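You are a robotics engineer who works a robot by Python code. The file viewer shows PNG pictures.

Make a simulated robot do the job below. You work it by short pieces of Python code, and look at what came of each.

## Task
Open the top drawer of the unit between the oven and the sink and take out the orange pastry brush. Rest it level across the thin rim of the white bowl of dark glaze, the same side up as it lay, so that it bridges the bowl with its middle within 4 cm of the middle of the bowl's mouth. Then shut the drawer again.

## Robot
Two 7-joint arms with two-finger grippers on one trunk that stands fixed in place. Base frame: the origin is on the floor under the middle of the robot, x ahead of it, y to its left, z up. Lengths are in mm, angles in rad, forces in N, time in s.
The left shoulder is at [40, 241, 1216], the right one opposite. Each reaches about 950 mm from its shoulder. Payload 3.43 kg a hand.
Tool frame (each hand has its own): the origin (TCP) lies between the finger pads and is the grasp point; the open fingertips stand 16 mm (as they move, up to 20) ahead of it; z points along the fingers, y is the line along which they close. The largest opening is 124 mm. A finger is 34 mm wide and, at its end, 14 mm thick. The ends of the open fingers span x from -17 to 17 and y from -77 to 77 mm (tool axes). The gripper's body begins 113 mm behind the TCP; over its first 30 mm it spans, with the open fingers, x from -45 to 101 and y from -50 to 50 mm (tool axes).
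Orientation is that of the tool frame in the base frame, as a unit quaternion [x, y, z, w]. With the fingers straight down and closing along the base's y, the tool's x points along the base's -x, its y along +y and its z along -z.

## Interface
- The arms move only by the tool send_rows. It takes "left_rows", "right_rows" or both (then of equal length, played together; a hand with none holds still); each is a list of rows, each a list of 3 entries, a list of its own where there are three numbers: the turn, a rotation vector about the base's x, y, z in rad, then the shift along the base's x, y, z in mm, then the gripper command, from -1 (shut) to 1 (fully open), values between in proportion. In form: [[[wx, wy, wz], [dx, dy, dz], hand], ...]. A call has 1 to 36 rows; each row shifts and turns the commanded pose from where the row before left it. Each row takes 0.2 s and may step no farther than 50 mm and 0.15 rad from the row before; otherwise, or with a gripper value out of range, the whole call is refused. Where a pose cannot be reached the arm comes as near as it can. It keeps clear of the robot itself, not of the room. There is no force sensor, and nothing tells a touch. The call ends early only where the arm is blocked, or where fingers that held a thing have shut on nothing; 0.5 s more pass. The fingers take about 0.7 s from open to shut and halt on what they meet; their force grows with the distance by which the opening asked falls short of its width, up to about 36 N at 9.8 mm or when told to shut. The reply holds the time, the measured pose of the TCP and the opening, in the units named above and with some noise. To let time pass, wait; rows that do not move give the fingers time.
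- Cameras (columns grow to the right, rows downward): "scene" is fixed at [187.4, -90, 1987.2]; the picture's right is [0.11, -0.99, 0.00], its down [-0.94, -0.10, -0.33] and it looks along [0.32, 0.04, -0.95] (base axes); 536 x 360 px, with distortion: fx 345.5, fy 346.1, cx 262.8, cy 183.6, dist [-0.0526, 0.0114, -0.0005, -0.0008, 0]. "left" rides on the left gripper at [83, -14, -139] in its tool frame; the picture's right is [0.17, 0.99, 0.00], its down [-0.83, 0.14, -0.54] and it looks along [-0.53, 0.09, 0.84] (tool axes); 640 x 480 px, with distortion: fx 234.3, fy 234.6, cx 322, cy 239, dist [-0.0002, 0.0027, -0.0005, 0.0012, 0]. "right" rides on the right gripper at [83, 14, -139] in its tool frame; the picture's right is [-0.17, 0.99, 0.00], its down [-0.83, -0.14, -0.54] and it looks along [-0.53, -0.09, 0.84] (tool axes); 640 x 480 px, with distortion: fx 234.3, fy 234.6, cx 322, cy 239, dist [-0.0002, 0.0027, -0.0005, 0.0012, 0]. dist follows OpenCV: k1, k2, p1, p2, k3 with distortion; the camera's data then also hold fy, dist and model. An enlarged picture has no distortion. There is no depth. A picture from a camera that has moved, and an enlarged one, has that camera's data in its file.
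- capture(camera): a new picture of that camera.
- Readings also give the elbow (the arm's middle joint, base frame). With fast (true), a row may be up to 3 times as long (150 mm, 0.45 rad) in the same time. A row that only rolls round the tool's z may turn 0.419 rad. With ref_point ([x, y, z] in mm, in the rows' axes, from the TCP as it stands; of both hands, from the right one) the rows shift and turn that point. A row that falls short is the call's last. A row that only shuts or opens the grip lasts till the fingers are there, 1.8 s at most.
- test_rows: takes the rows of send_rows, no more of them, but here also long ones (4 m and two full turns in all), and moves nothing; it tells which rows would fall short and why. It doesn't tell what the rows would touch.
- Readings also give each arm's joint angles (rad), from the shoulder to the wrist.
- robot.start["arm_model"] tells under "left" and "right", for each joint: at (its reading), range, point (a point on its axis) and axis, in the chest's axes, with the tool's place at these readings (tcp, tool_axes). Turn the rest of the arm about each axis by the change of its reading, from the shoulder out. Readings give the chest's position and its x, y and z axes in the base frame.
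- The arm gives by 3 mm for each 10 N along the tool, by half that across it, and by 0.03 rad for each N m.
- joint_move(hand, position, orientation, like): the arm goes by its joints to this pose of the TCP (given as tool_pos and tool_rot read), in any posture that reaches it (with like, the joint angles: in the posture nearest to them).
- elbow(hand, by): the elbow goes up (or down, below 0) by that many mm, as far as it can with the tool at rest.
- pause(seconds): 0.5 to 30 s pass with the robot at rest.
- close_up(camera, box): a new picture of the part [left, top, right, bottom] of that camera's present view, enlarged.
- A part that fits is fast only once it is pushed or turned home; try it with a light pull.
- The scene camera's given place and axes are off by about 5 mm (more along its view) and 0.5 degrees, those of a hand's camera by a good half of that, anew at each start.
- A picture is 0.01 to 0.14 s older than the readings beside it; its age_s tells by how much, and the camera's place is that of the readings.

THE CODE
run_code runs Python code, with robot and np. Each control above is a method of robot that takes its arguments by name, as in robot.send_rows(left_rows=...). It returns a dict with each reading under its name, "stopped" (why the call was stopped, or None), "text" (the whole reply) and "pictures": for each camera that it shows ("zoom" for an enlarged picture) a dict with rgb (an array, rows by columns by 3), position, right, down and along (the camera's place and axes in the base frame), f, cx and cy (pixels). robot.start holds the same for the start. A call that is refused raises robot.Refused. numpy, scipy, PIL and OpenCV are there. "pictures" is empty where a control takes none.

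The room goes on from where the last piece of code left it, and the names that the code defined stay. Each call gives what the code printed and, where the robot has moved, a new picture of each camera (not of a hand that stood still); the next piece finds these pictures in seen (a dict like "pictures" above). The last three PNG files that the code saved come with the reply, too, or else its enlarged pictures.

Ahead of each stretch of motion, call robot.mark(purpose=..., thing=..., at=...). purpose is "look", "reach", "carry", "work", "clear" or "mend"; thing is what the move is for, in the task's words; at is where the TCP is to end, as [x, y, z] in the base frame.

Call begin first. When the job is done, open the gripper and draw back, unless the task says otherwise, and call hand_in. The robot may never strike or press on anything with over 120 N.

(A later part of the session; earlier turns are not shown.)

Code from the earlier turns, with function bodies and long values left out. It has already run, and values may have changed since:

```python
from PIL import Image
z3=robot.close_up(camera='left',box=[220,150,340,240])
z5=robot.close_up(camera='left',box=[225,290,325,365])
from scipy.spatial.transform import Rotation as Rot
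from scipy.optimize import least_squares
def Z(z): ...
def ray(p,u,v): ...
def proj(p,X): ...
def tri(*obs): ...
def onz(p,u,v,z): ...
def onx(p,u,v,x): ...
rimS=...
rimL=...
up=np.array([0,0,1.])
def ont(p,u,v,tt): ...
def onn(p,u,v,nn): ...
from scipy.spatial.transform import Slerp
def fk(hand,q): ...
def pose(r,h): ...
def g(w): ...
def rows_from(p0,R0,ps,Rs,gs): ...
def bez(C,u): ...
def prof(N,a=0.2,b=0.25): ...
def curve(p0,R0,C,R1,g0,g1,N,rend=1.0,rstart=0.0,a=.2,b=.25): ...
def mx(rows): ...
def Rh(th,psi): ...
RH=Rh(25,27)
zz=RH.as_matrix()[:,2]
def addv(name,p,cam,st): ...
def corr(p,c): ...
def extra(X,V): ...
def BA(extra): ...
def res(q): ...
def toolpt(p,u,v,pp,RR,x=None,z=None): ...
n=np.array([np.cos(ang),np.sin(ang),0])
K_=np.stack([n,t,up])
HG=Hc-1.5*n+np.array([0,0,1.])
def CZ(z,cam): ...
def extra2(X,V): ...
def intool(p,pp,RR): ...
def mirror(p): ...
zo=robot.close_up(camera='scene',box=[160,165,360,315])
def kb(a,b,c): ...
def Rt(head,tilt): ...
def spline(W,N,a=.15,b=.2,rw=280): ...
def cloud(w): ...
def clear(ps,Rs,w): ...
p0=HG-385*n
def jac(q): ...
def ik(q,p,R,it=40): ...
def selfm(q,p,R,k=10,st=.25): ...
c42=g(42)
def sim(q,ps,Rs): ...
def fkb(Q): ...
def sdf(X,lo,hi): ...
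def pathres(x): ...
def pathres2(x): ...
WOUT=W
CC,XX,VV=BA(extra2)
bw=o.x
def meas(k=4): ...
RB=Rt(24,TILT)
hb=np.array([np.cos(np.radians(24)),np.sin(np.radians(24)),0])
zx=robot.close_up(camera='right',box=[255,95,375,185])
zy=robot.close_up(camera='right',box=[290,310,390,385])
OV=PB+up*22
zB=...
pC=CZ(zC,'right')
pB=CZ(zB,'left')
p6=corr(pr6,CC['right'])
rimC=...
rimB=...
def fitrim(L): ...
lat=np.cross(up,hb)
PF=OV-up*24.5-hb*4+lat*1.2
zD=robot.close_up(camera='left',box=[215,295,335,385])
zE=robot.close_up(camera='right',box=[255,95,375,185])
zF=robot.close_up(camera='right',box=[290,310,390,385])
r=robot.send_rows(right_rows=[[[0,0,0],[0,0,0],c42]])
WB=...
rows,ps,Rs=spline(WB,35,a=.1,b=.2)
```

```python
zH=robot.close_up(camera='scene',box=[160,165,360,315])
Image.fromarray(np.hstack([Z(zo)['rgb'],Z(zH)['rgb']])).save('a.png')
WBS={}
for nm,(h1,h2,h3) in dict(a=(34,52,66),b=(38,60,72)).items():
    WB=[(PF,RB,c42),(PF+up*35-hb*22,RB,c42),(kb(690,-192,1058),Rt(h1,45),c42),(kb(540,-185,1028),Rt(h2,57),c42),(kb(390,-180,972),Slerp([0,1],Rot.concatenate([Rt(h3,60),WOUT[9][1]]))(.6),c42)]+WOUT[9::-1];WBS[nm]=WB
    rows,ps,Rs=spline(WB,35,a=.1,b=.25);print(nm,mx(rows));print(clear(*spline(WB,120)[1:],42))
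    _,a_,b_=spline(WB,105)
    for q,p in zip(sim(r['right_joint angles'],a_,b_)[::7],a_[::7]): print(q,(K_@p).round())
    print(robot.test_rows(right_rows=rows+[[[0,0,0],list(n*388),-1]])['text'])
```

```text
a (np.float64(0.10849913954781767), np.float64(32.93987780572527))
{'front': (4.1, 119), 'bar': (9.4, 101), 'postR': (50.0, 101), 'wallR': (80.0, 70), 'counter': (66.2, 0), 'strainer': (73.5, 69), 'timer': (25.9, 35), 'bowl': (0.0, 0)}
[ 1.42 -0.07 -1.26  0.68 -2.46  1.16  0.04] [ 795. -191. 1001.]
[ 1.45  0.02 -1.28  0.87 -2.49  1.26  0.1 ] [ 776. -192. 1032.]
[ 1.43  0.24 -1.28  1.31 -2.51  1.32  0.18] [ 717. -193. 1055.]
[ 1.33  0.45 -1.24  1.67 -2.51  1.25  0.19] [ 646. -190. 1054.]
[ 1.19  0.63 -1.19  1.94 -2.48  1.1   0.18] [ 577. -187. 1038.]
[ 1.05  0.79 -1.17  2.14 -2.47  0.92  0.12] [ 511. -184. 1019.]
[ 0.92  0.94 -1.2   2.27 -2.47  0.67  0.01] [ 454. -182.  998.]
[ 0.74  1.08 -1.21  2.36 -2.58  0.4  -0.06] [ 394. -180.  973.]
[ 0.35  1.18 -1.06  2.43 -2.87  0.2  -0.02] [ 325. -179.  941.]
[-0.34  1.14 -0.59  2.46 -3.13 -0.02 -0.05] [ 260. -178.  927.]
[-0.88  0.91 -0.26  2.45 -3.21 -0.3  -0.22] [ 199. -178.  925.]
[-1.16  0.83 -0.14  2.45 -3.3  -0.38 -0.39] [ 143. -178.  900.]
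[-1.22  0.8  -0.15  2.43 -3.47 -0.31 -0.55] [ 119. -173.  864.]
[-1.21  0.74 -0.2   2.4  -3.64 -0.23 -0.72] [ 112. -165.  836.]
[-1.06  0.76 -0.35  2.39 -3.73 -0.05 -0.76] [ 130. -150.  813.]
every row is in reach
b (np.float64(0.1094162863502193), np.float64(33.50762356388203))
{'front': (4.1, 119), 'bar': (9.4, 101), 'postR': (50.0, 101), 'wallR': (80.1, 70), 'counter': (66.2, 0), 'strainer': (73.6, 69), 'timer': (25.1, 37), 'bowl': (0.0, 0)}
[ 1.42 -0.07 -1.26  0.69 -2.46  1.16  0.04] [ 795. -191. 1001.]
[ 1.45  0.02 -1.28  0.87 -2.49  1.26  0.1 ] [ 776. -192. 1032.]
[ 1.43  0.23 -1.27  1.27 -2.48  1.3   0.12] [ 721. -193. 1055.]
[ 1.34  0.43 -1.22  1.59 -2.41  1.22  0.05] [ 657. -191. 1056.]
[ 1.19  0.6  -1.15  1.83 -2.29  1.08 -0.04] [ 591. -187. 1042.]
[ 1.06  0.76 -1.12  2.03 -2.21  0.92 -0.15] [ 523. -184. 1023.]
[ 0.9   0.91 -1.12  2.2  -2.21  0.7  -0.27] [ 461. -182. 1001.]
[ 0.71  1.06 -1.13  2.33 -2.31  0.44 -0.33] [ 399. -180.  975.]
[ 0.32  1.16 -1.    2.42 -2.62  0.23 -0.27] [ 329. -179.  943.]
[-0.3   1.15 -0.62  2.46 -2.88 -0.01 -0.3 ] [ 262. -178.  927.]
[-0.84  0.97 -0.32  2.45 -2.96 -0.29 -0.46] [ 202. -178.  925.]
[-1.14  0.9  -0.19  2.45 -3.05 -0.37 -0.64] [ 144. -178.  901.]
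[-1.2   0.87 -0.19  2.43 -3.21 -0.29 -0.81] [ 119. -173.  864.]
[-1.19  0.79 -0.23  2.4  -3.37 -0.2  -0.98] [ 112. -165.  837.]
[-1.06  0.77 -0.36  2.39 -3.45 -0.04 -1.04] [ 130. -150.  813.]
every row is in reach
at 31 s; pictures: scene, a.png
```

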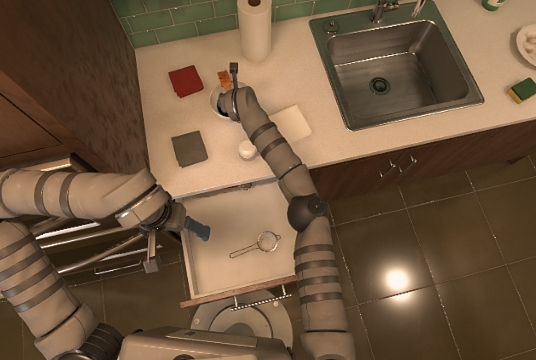

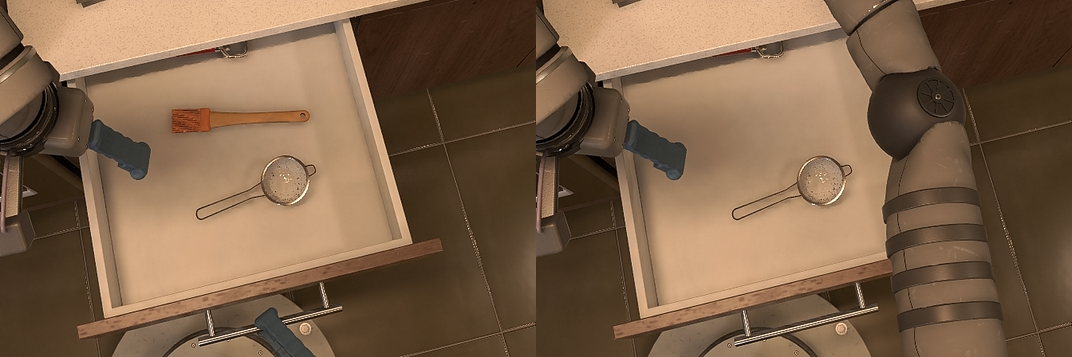

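```python
WB=list(WBS['b']);WB[2]=(WB[2][0]+up*6,)+WB[2][1:]
rows,ps,Rs=spline(WB,36,a=.1,b=.32);print(mx(rows))
tt=robot.test_rows(right_rows=rows)['text'];print(tt)
rows35=spline(WB,35,a=.1,b=.32)[0];t2=robot.test_rows(right_rows=rows35+[[[0,0,0],list(n*388),-1]])['text'];print(t2)
if tt.startswith('every') and t2.startswith('every'):
    robot.mark(purpose='reach',thing='handle of the top drawer',at=list(p0))
    r=robot.send_rows(right_rows=rows);print(r['text'],p0)
    zI=robot.close_up(camera='scene',box=[180,55,290,135])
    zJ=robot.close_up(camera='left',box=[215,295,335,385])
    print(robot.test_rows(right_rows=[[[0,0,0],list(n*19.4),-1]]*20+[[[0,0,0],list(-zz*120),c42]])['text'])
```

```text
(np.float64(0.10512633264851737), np.float64(34.02731752568078))
every row is in reach
every row is in reach
time: 38.7
left_tool_pos: [320.8, 117.0, 1224.7]
left_tool_rot: [-0.001, 1.0, -0.002, 0.0]
left_grip_width: 123.8
left_joint angles: [2.149, 0.658, -1.388, 2.119, -1.658, 2.187, -2.337]
left_elbow: [293.1, 439.6, 1390.1]
right_tool_pos: [181.2, -89.3, 807.9]
right_tool_rot: [0.38, 0.739, 0.537, 0.146]
right_grip_width: 41.7
right_joint angles: [-1.026, 0.684, -0.349, 2.395, -2.225, 0.108, -2.346]
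right_elbow: [-194.0, -462.9, 1041.2]
right joints allow a turn about the tool's z of: [4.538, -1.222]
chest position: [-0.4, -0.1, 1215.2]
chest axes: [[1.0, 0.0, 0.0], [0.0, 1.0, -0.0001], [0.0, 0.0001, 1.0]] [181.75 -90.61 807.68]
every row is in reach
at 39 s; pictures: scene, right, 115_zoom.png, 116_zoom.png
```

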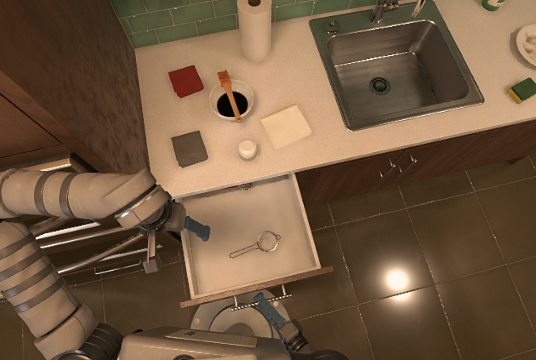

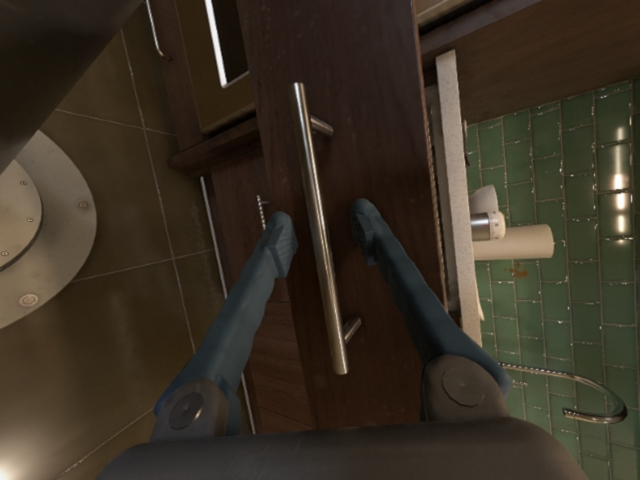

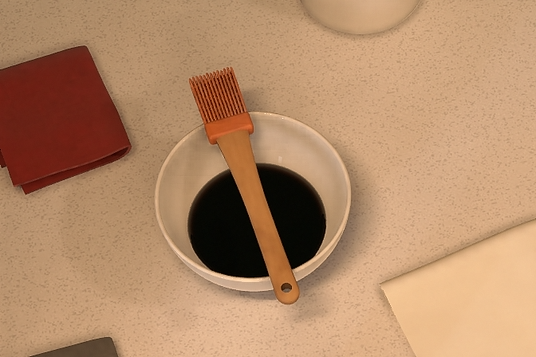

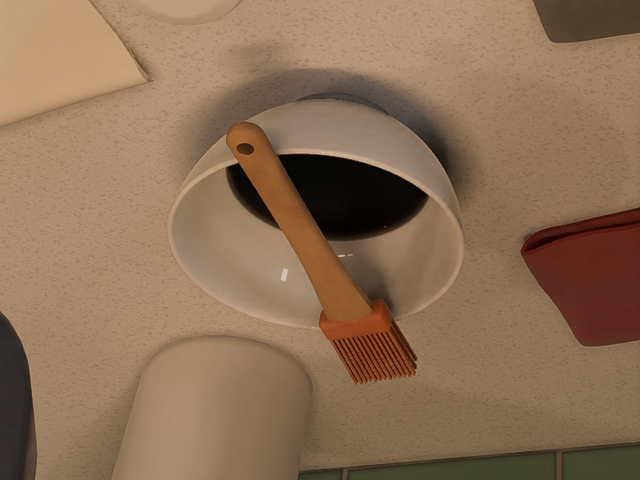

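```python
END=HG+1.0*n
robot.mark(purpose='work',thing='top drawer',at=list(END))
r=robot.send_rows(right_rows=[[[0,0,0],[0,0,0],-1]]);print(r['right_grip_width'],r['right_tool_pos'])
rows,ps,Rs=curve(p0,RH,[END],RH,-1,-1,23,a=.25,b=.45);print(mx(rows),[round(np.linalg.norm(x[1]),1) for x in rows[-4:]])
tt=robot.test_rows(right_rows=rows)['text'];print(tt)
if 6<r['right_grip_width']<18 and tt.startswith('every'):
    r=robot.send_rows(right_rows=rows);print(r['text']);print(K_@(pose(r,'right')[0]-HG))
    zK=robot.close_up(camera='left',box=[220,150,340,240])
    Image.fromarray(np.hstack([Z(z3)['rgb'],Z(zK)['rgb']])).save('a.png')
```

```text
12.1 [181.1, -91.0, 805.7]
(np.float64(0.0), np.float64(24.35442574981703)) [np.float64(9.3), np.float64(7.0), np.float64(4.6), np.float64(2.3)]
every row is in reach
time: 44.7
left_tool_pos: [320.6, 116.9, 1224.8]
left_tool_rot: [-0.001, 1.0, -0.002, 0.0]
left_grip_width: 123.8
left_joint angles: [2.149, 0.658, -1.388, 2.119, -1.658, 2.187, -2.337]
left_elbow: [297.3, 440.8, 1389.4]
right_tool_pos: [544.4, 34.8, 806.8]
right_tool_rot: [0.377, 0.742, 0.535, 0.142]
right_grip_width: 12.1
right_joint angles: [0.058, 0.089, -0.389, 1.794, -2.683, 0.892, -2.218]
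right_elbow: [91.0, -265.7, 852.5]
right joints allow a turn about the tool's z of: [0.698, -1.571]
chest position: [-0.7, -0.1, 1215.2]
chest axes: [[1.0, -0.0001, 0.0003], [0.0001, 1.0, -0.0001], [-0.0003, 0.0001, 1.0]]
[-1.29  2.18 -0.88]
at 45 s; pictures: scene, right, a.png
```

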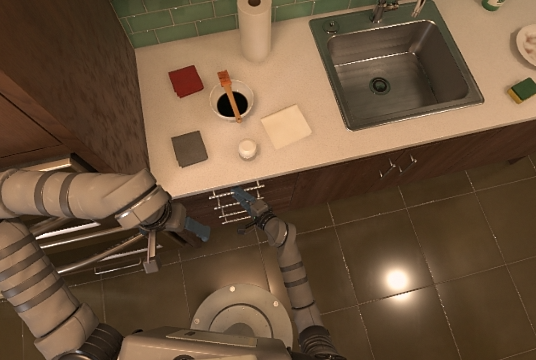

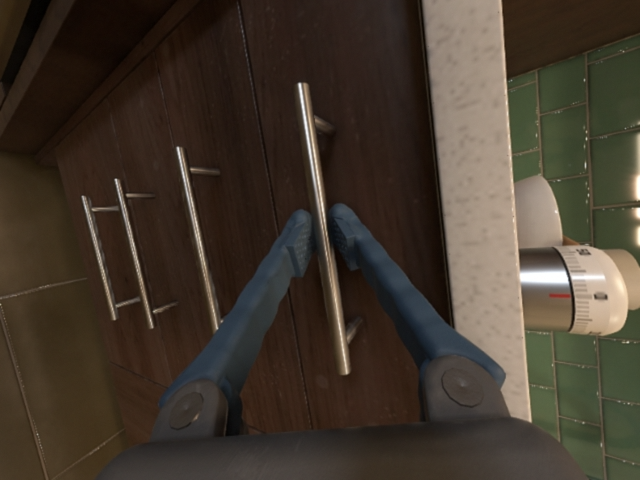

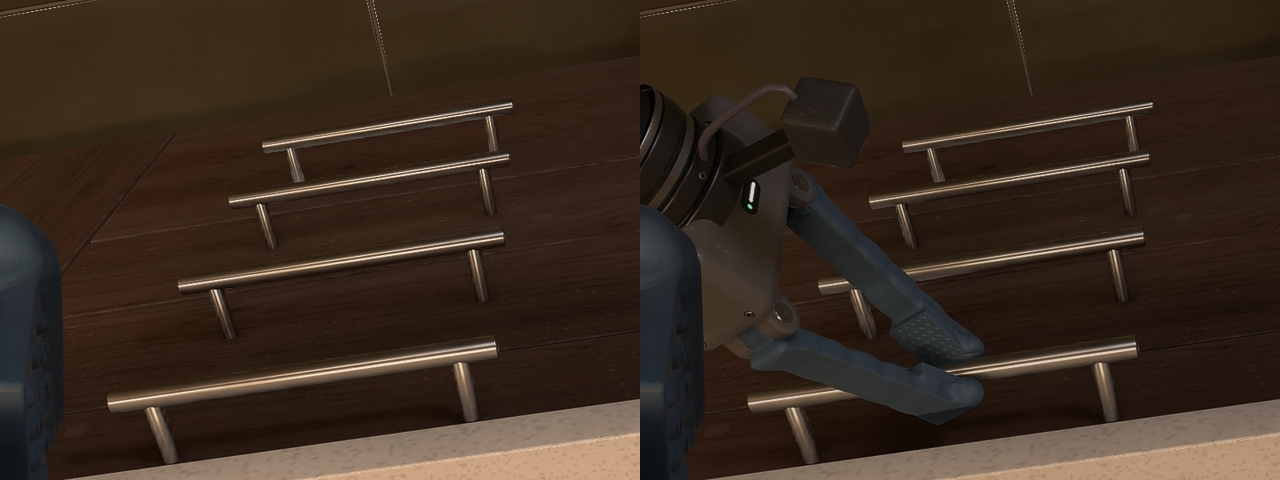

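```python
OUT=END-zz*150+up*10
W=[(END,RH,c42),(END-zz*65,RH,c42),(OUT,RH,1.)]
rows,ps,Rs=spline(W,9,a=.35,b=.35);print(mx(rows))
tt=robot.test_rows(right_rows=rows)['text'];print(tt)
if tt.startswith('every'):
    robot.mark(purpose='clear',thing='top drawer',at=list(OUT))
    r=robot.send_rows(right_rows=[[[0,0,0],[0,0,0],c42]]+rows);print(r['text'])
    zK=robot.close_up(camera='left',box=[220,150,340,240])
    zL=robot.close_up(camera='scene',box=[180,55,290,135]);zM=robot.close_up(camera='left',box=[215,295,335,385])
    Image.fromarray(np.vstack([np.hstack([Z(z3)['rgb'],Z(zK)['rgb']]),np.hstack([Z(zJ)['rgb'],Z(zM)['rgb']])])).save('a.png')
    pc=robot.capture(camera='right')['pictures']['right'];u,v=proj(pc,bw[:3])[0]
    zN=robot.close_up(camera='right',box=[int(u-60),int(v-45),int(u+60),int(v+45)]);Image.fromarray(np.rot90(Z(zN)['rgb']).copy()).save('b.png')
    a,b=CZ(zI,'scene'),CZ(zJ,'left')
    hole=tri((a,286.5,288),(b,245,148.5))[0];b1=tri((a,190,79),(b,416,374))[0];b2=tri((a,231,67),(b,354,383))[0]
    bm=(b1+b2)/2;d=(bm-hole)/np.linalg.norm(bm-hole);mid=(hole-d*10+bm)/2
    print(hole,b1,b2,'middle off by',np.linalg.norm(mid[:2]-bw[:2]),'slope deg',np.degrees(np.arcsin(d[2])))
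```

```text
(np.float64(0.0), np.float64(24.8894383608144))
every row is in reach
time: 47.8
left_tool_pos: [320.8, 116.9, 1224.7]
left_tool_rot: [-0.001, 1.0, -0.002, 0.0]
left_grip_width: 123.8
left_joint angles: [2.149, 0.658, -1.388, 2.119, -1.658, 2.187, -2.337]
left_elbow: [293.4, 442.3, 1387.8]
right_tool_pos: [455.7, -69.5, 874.0]
right_tool_rot: [0.377, 0.741, 0.537, 0.145]
right_grip_width: 123.2
right_joint angles: [-0.176, 0.347, -0.229, 2.241, -2.599, 1.03, -2.143]
right_elbow: [10.1, -357.3, 868.5]
right joints allow a turn about the tool's z of: [1.571, -1.745]
chest position: [-0.4, -0.2, 1215.2]
chest axes: [[1.0, 0.0, 0.0], [0.0, 1.0, 0.0], [0.0, 0.0, 1.0]]
[736.4   38.93 988.46] [910.41 136.22 987.85] [923.22 104.81 989.27] middle off by 2.7775848809926567 slope deg 0.02967007908981742
at 48 s; pictures: scene, right, a.png, b.png
```

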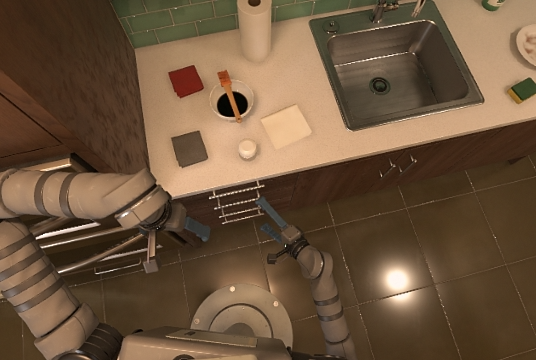

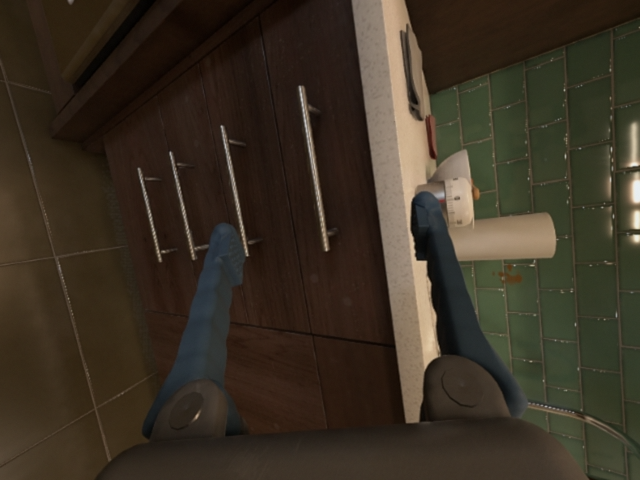

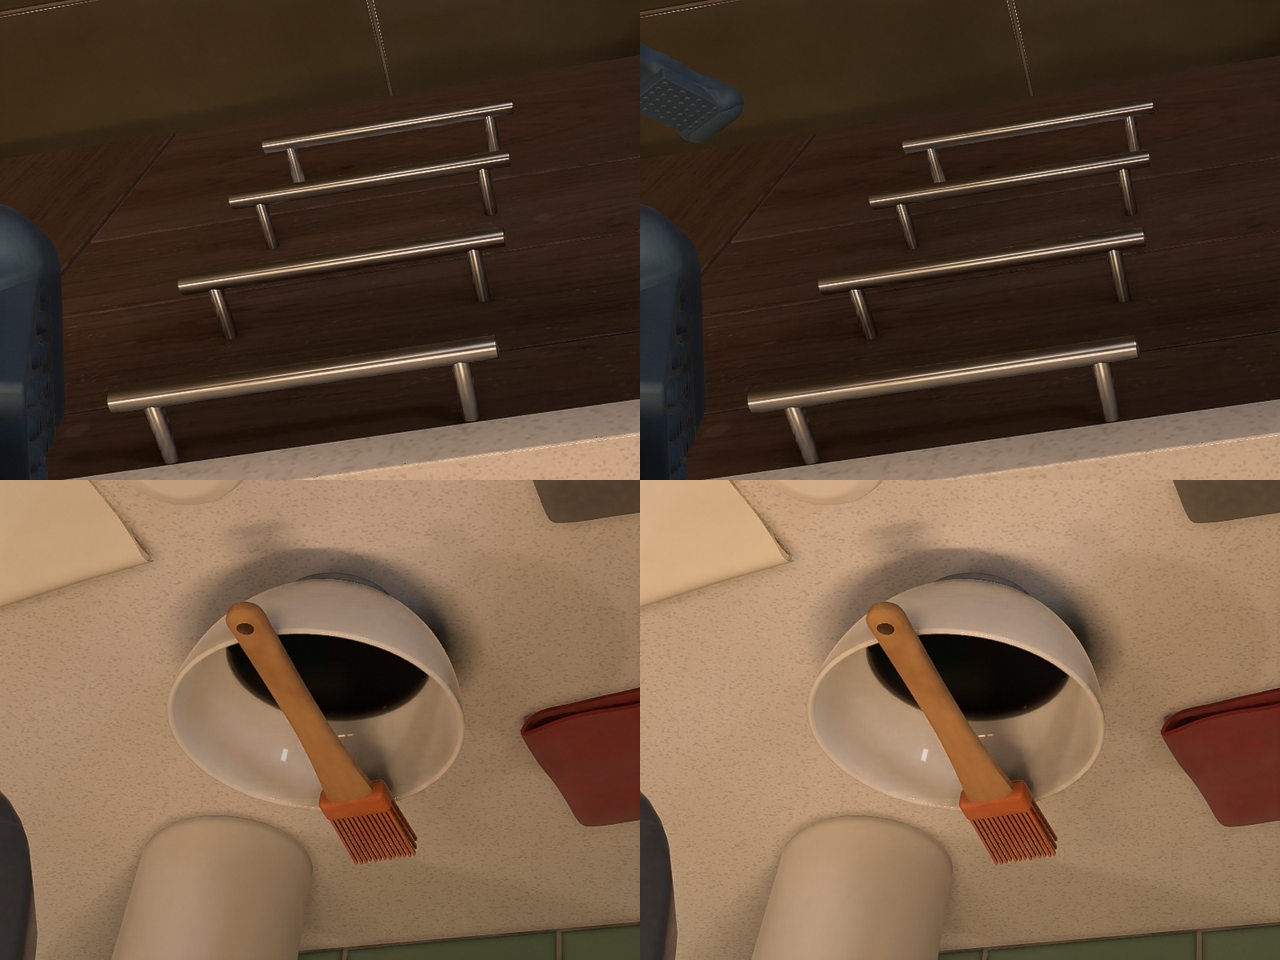

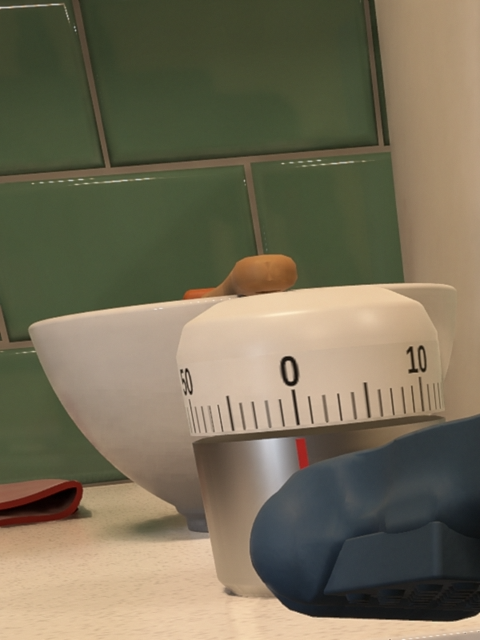

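Request:
hand_in()

```text
Handed in.
```

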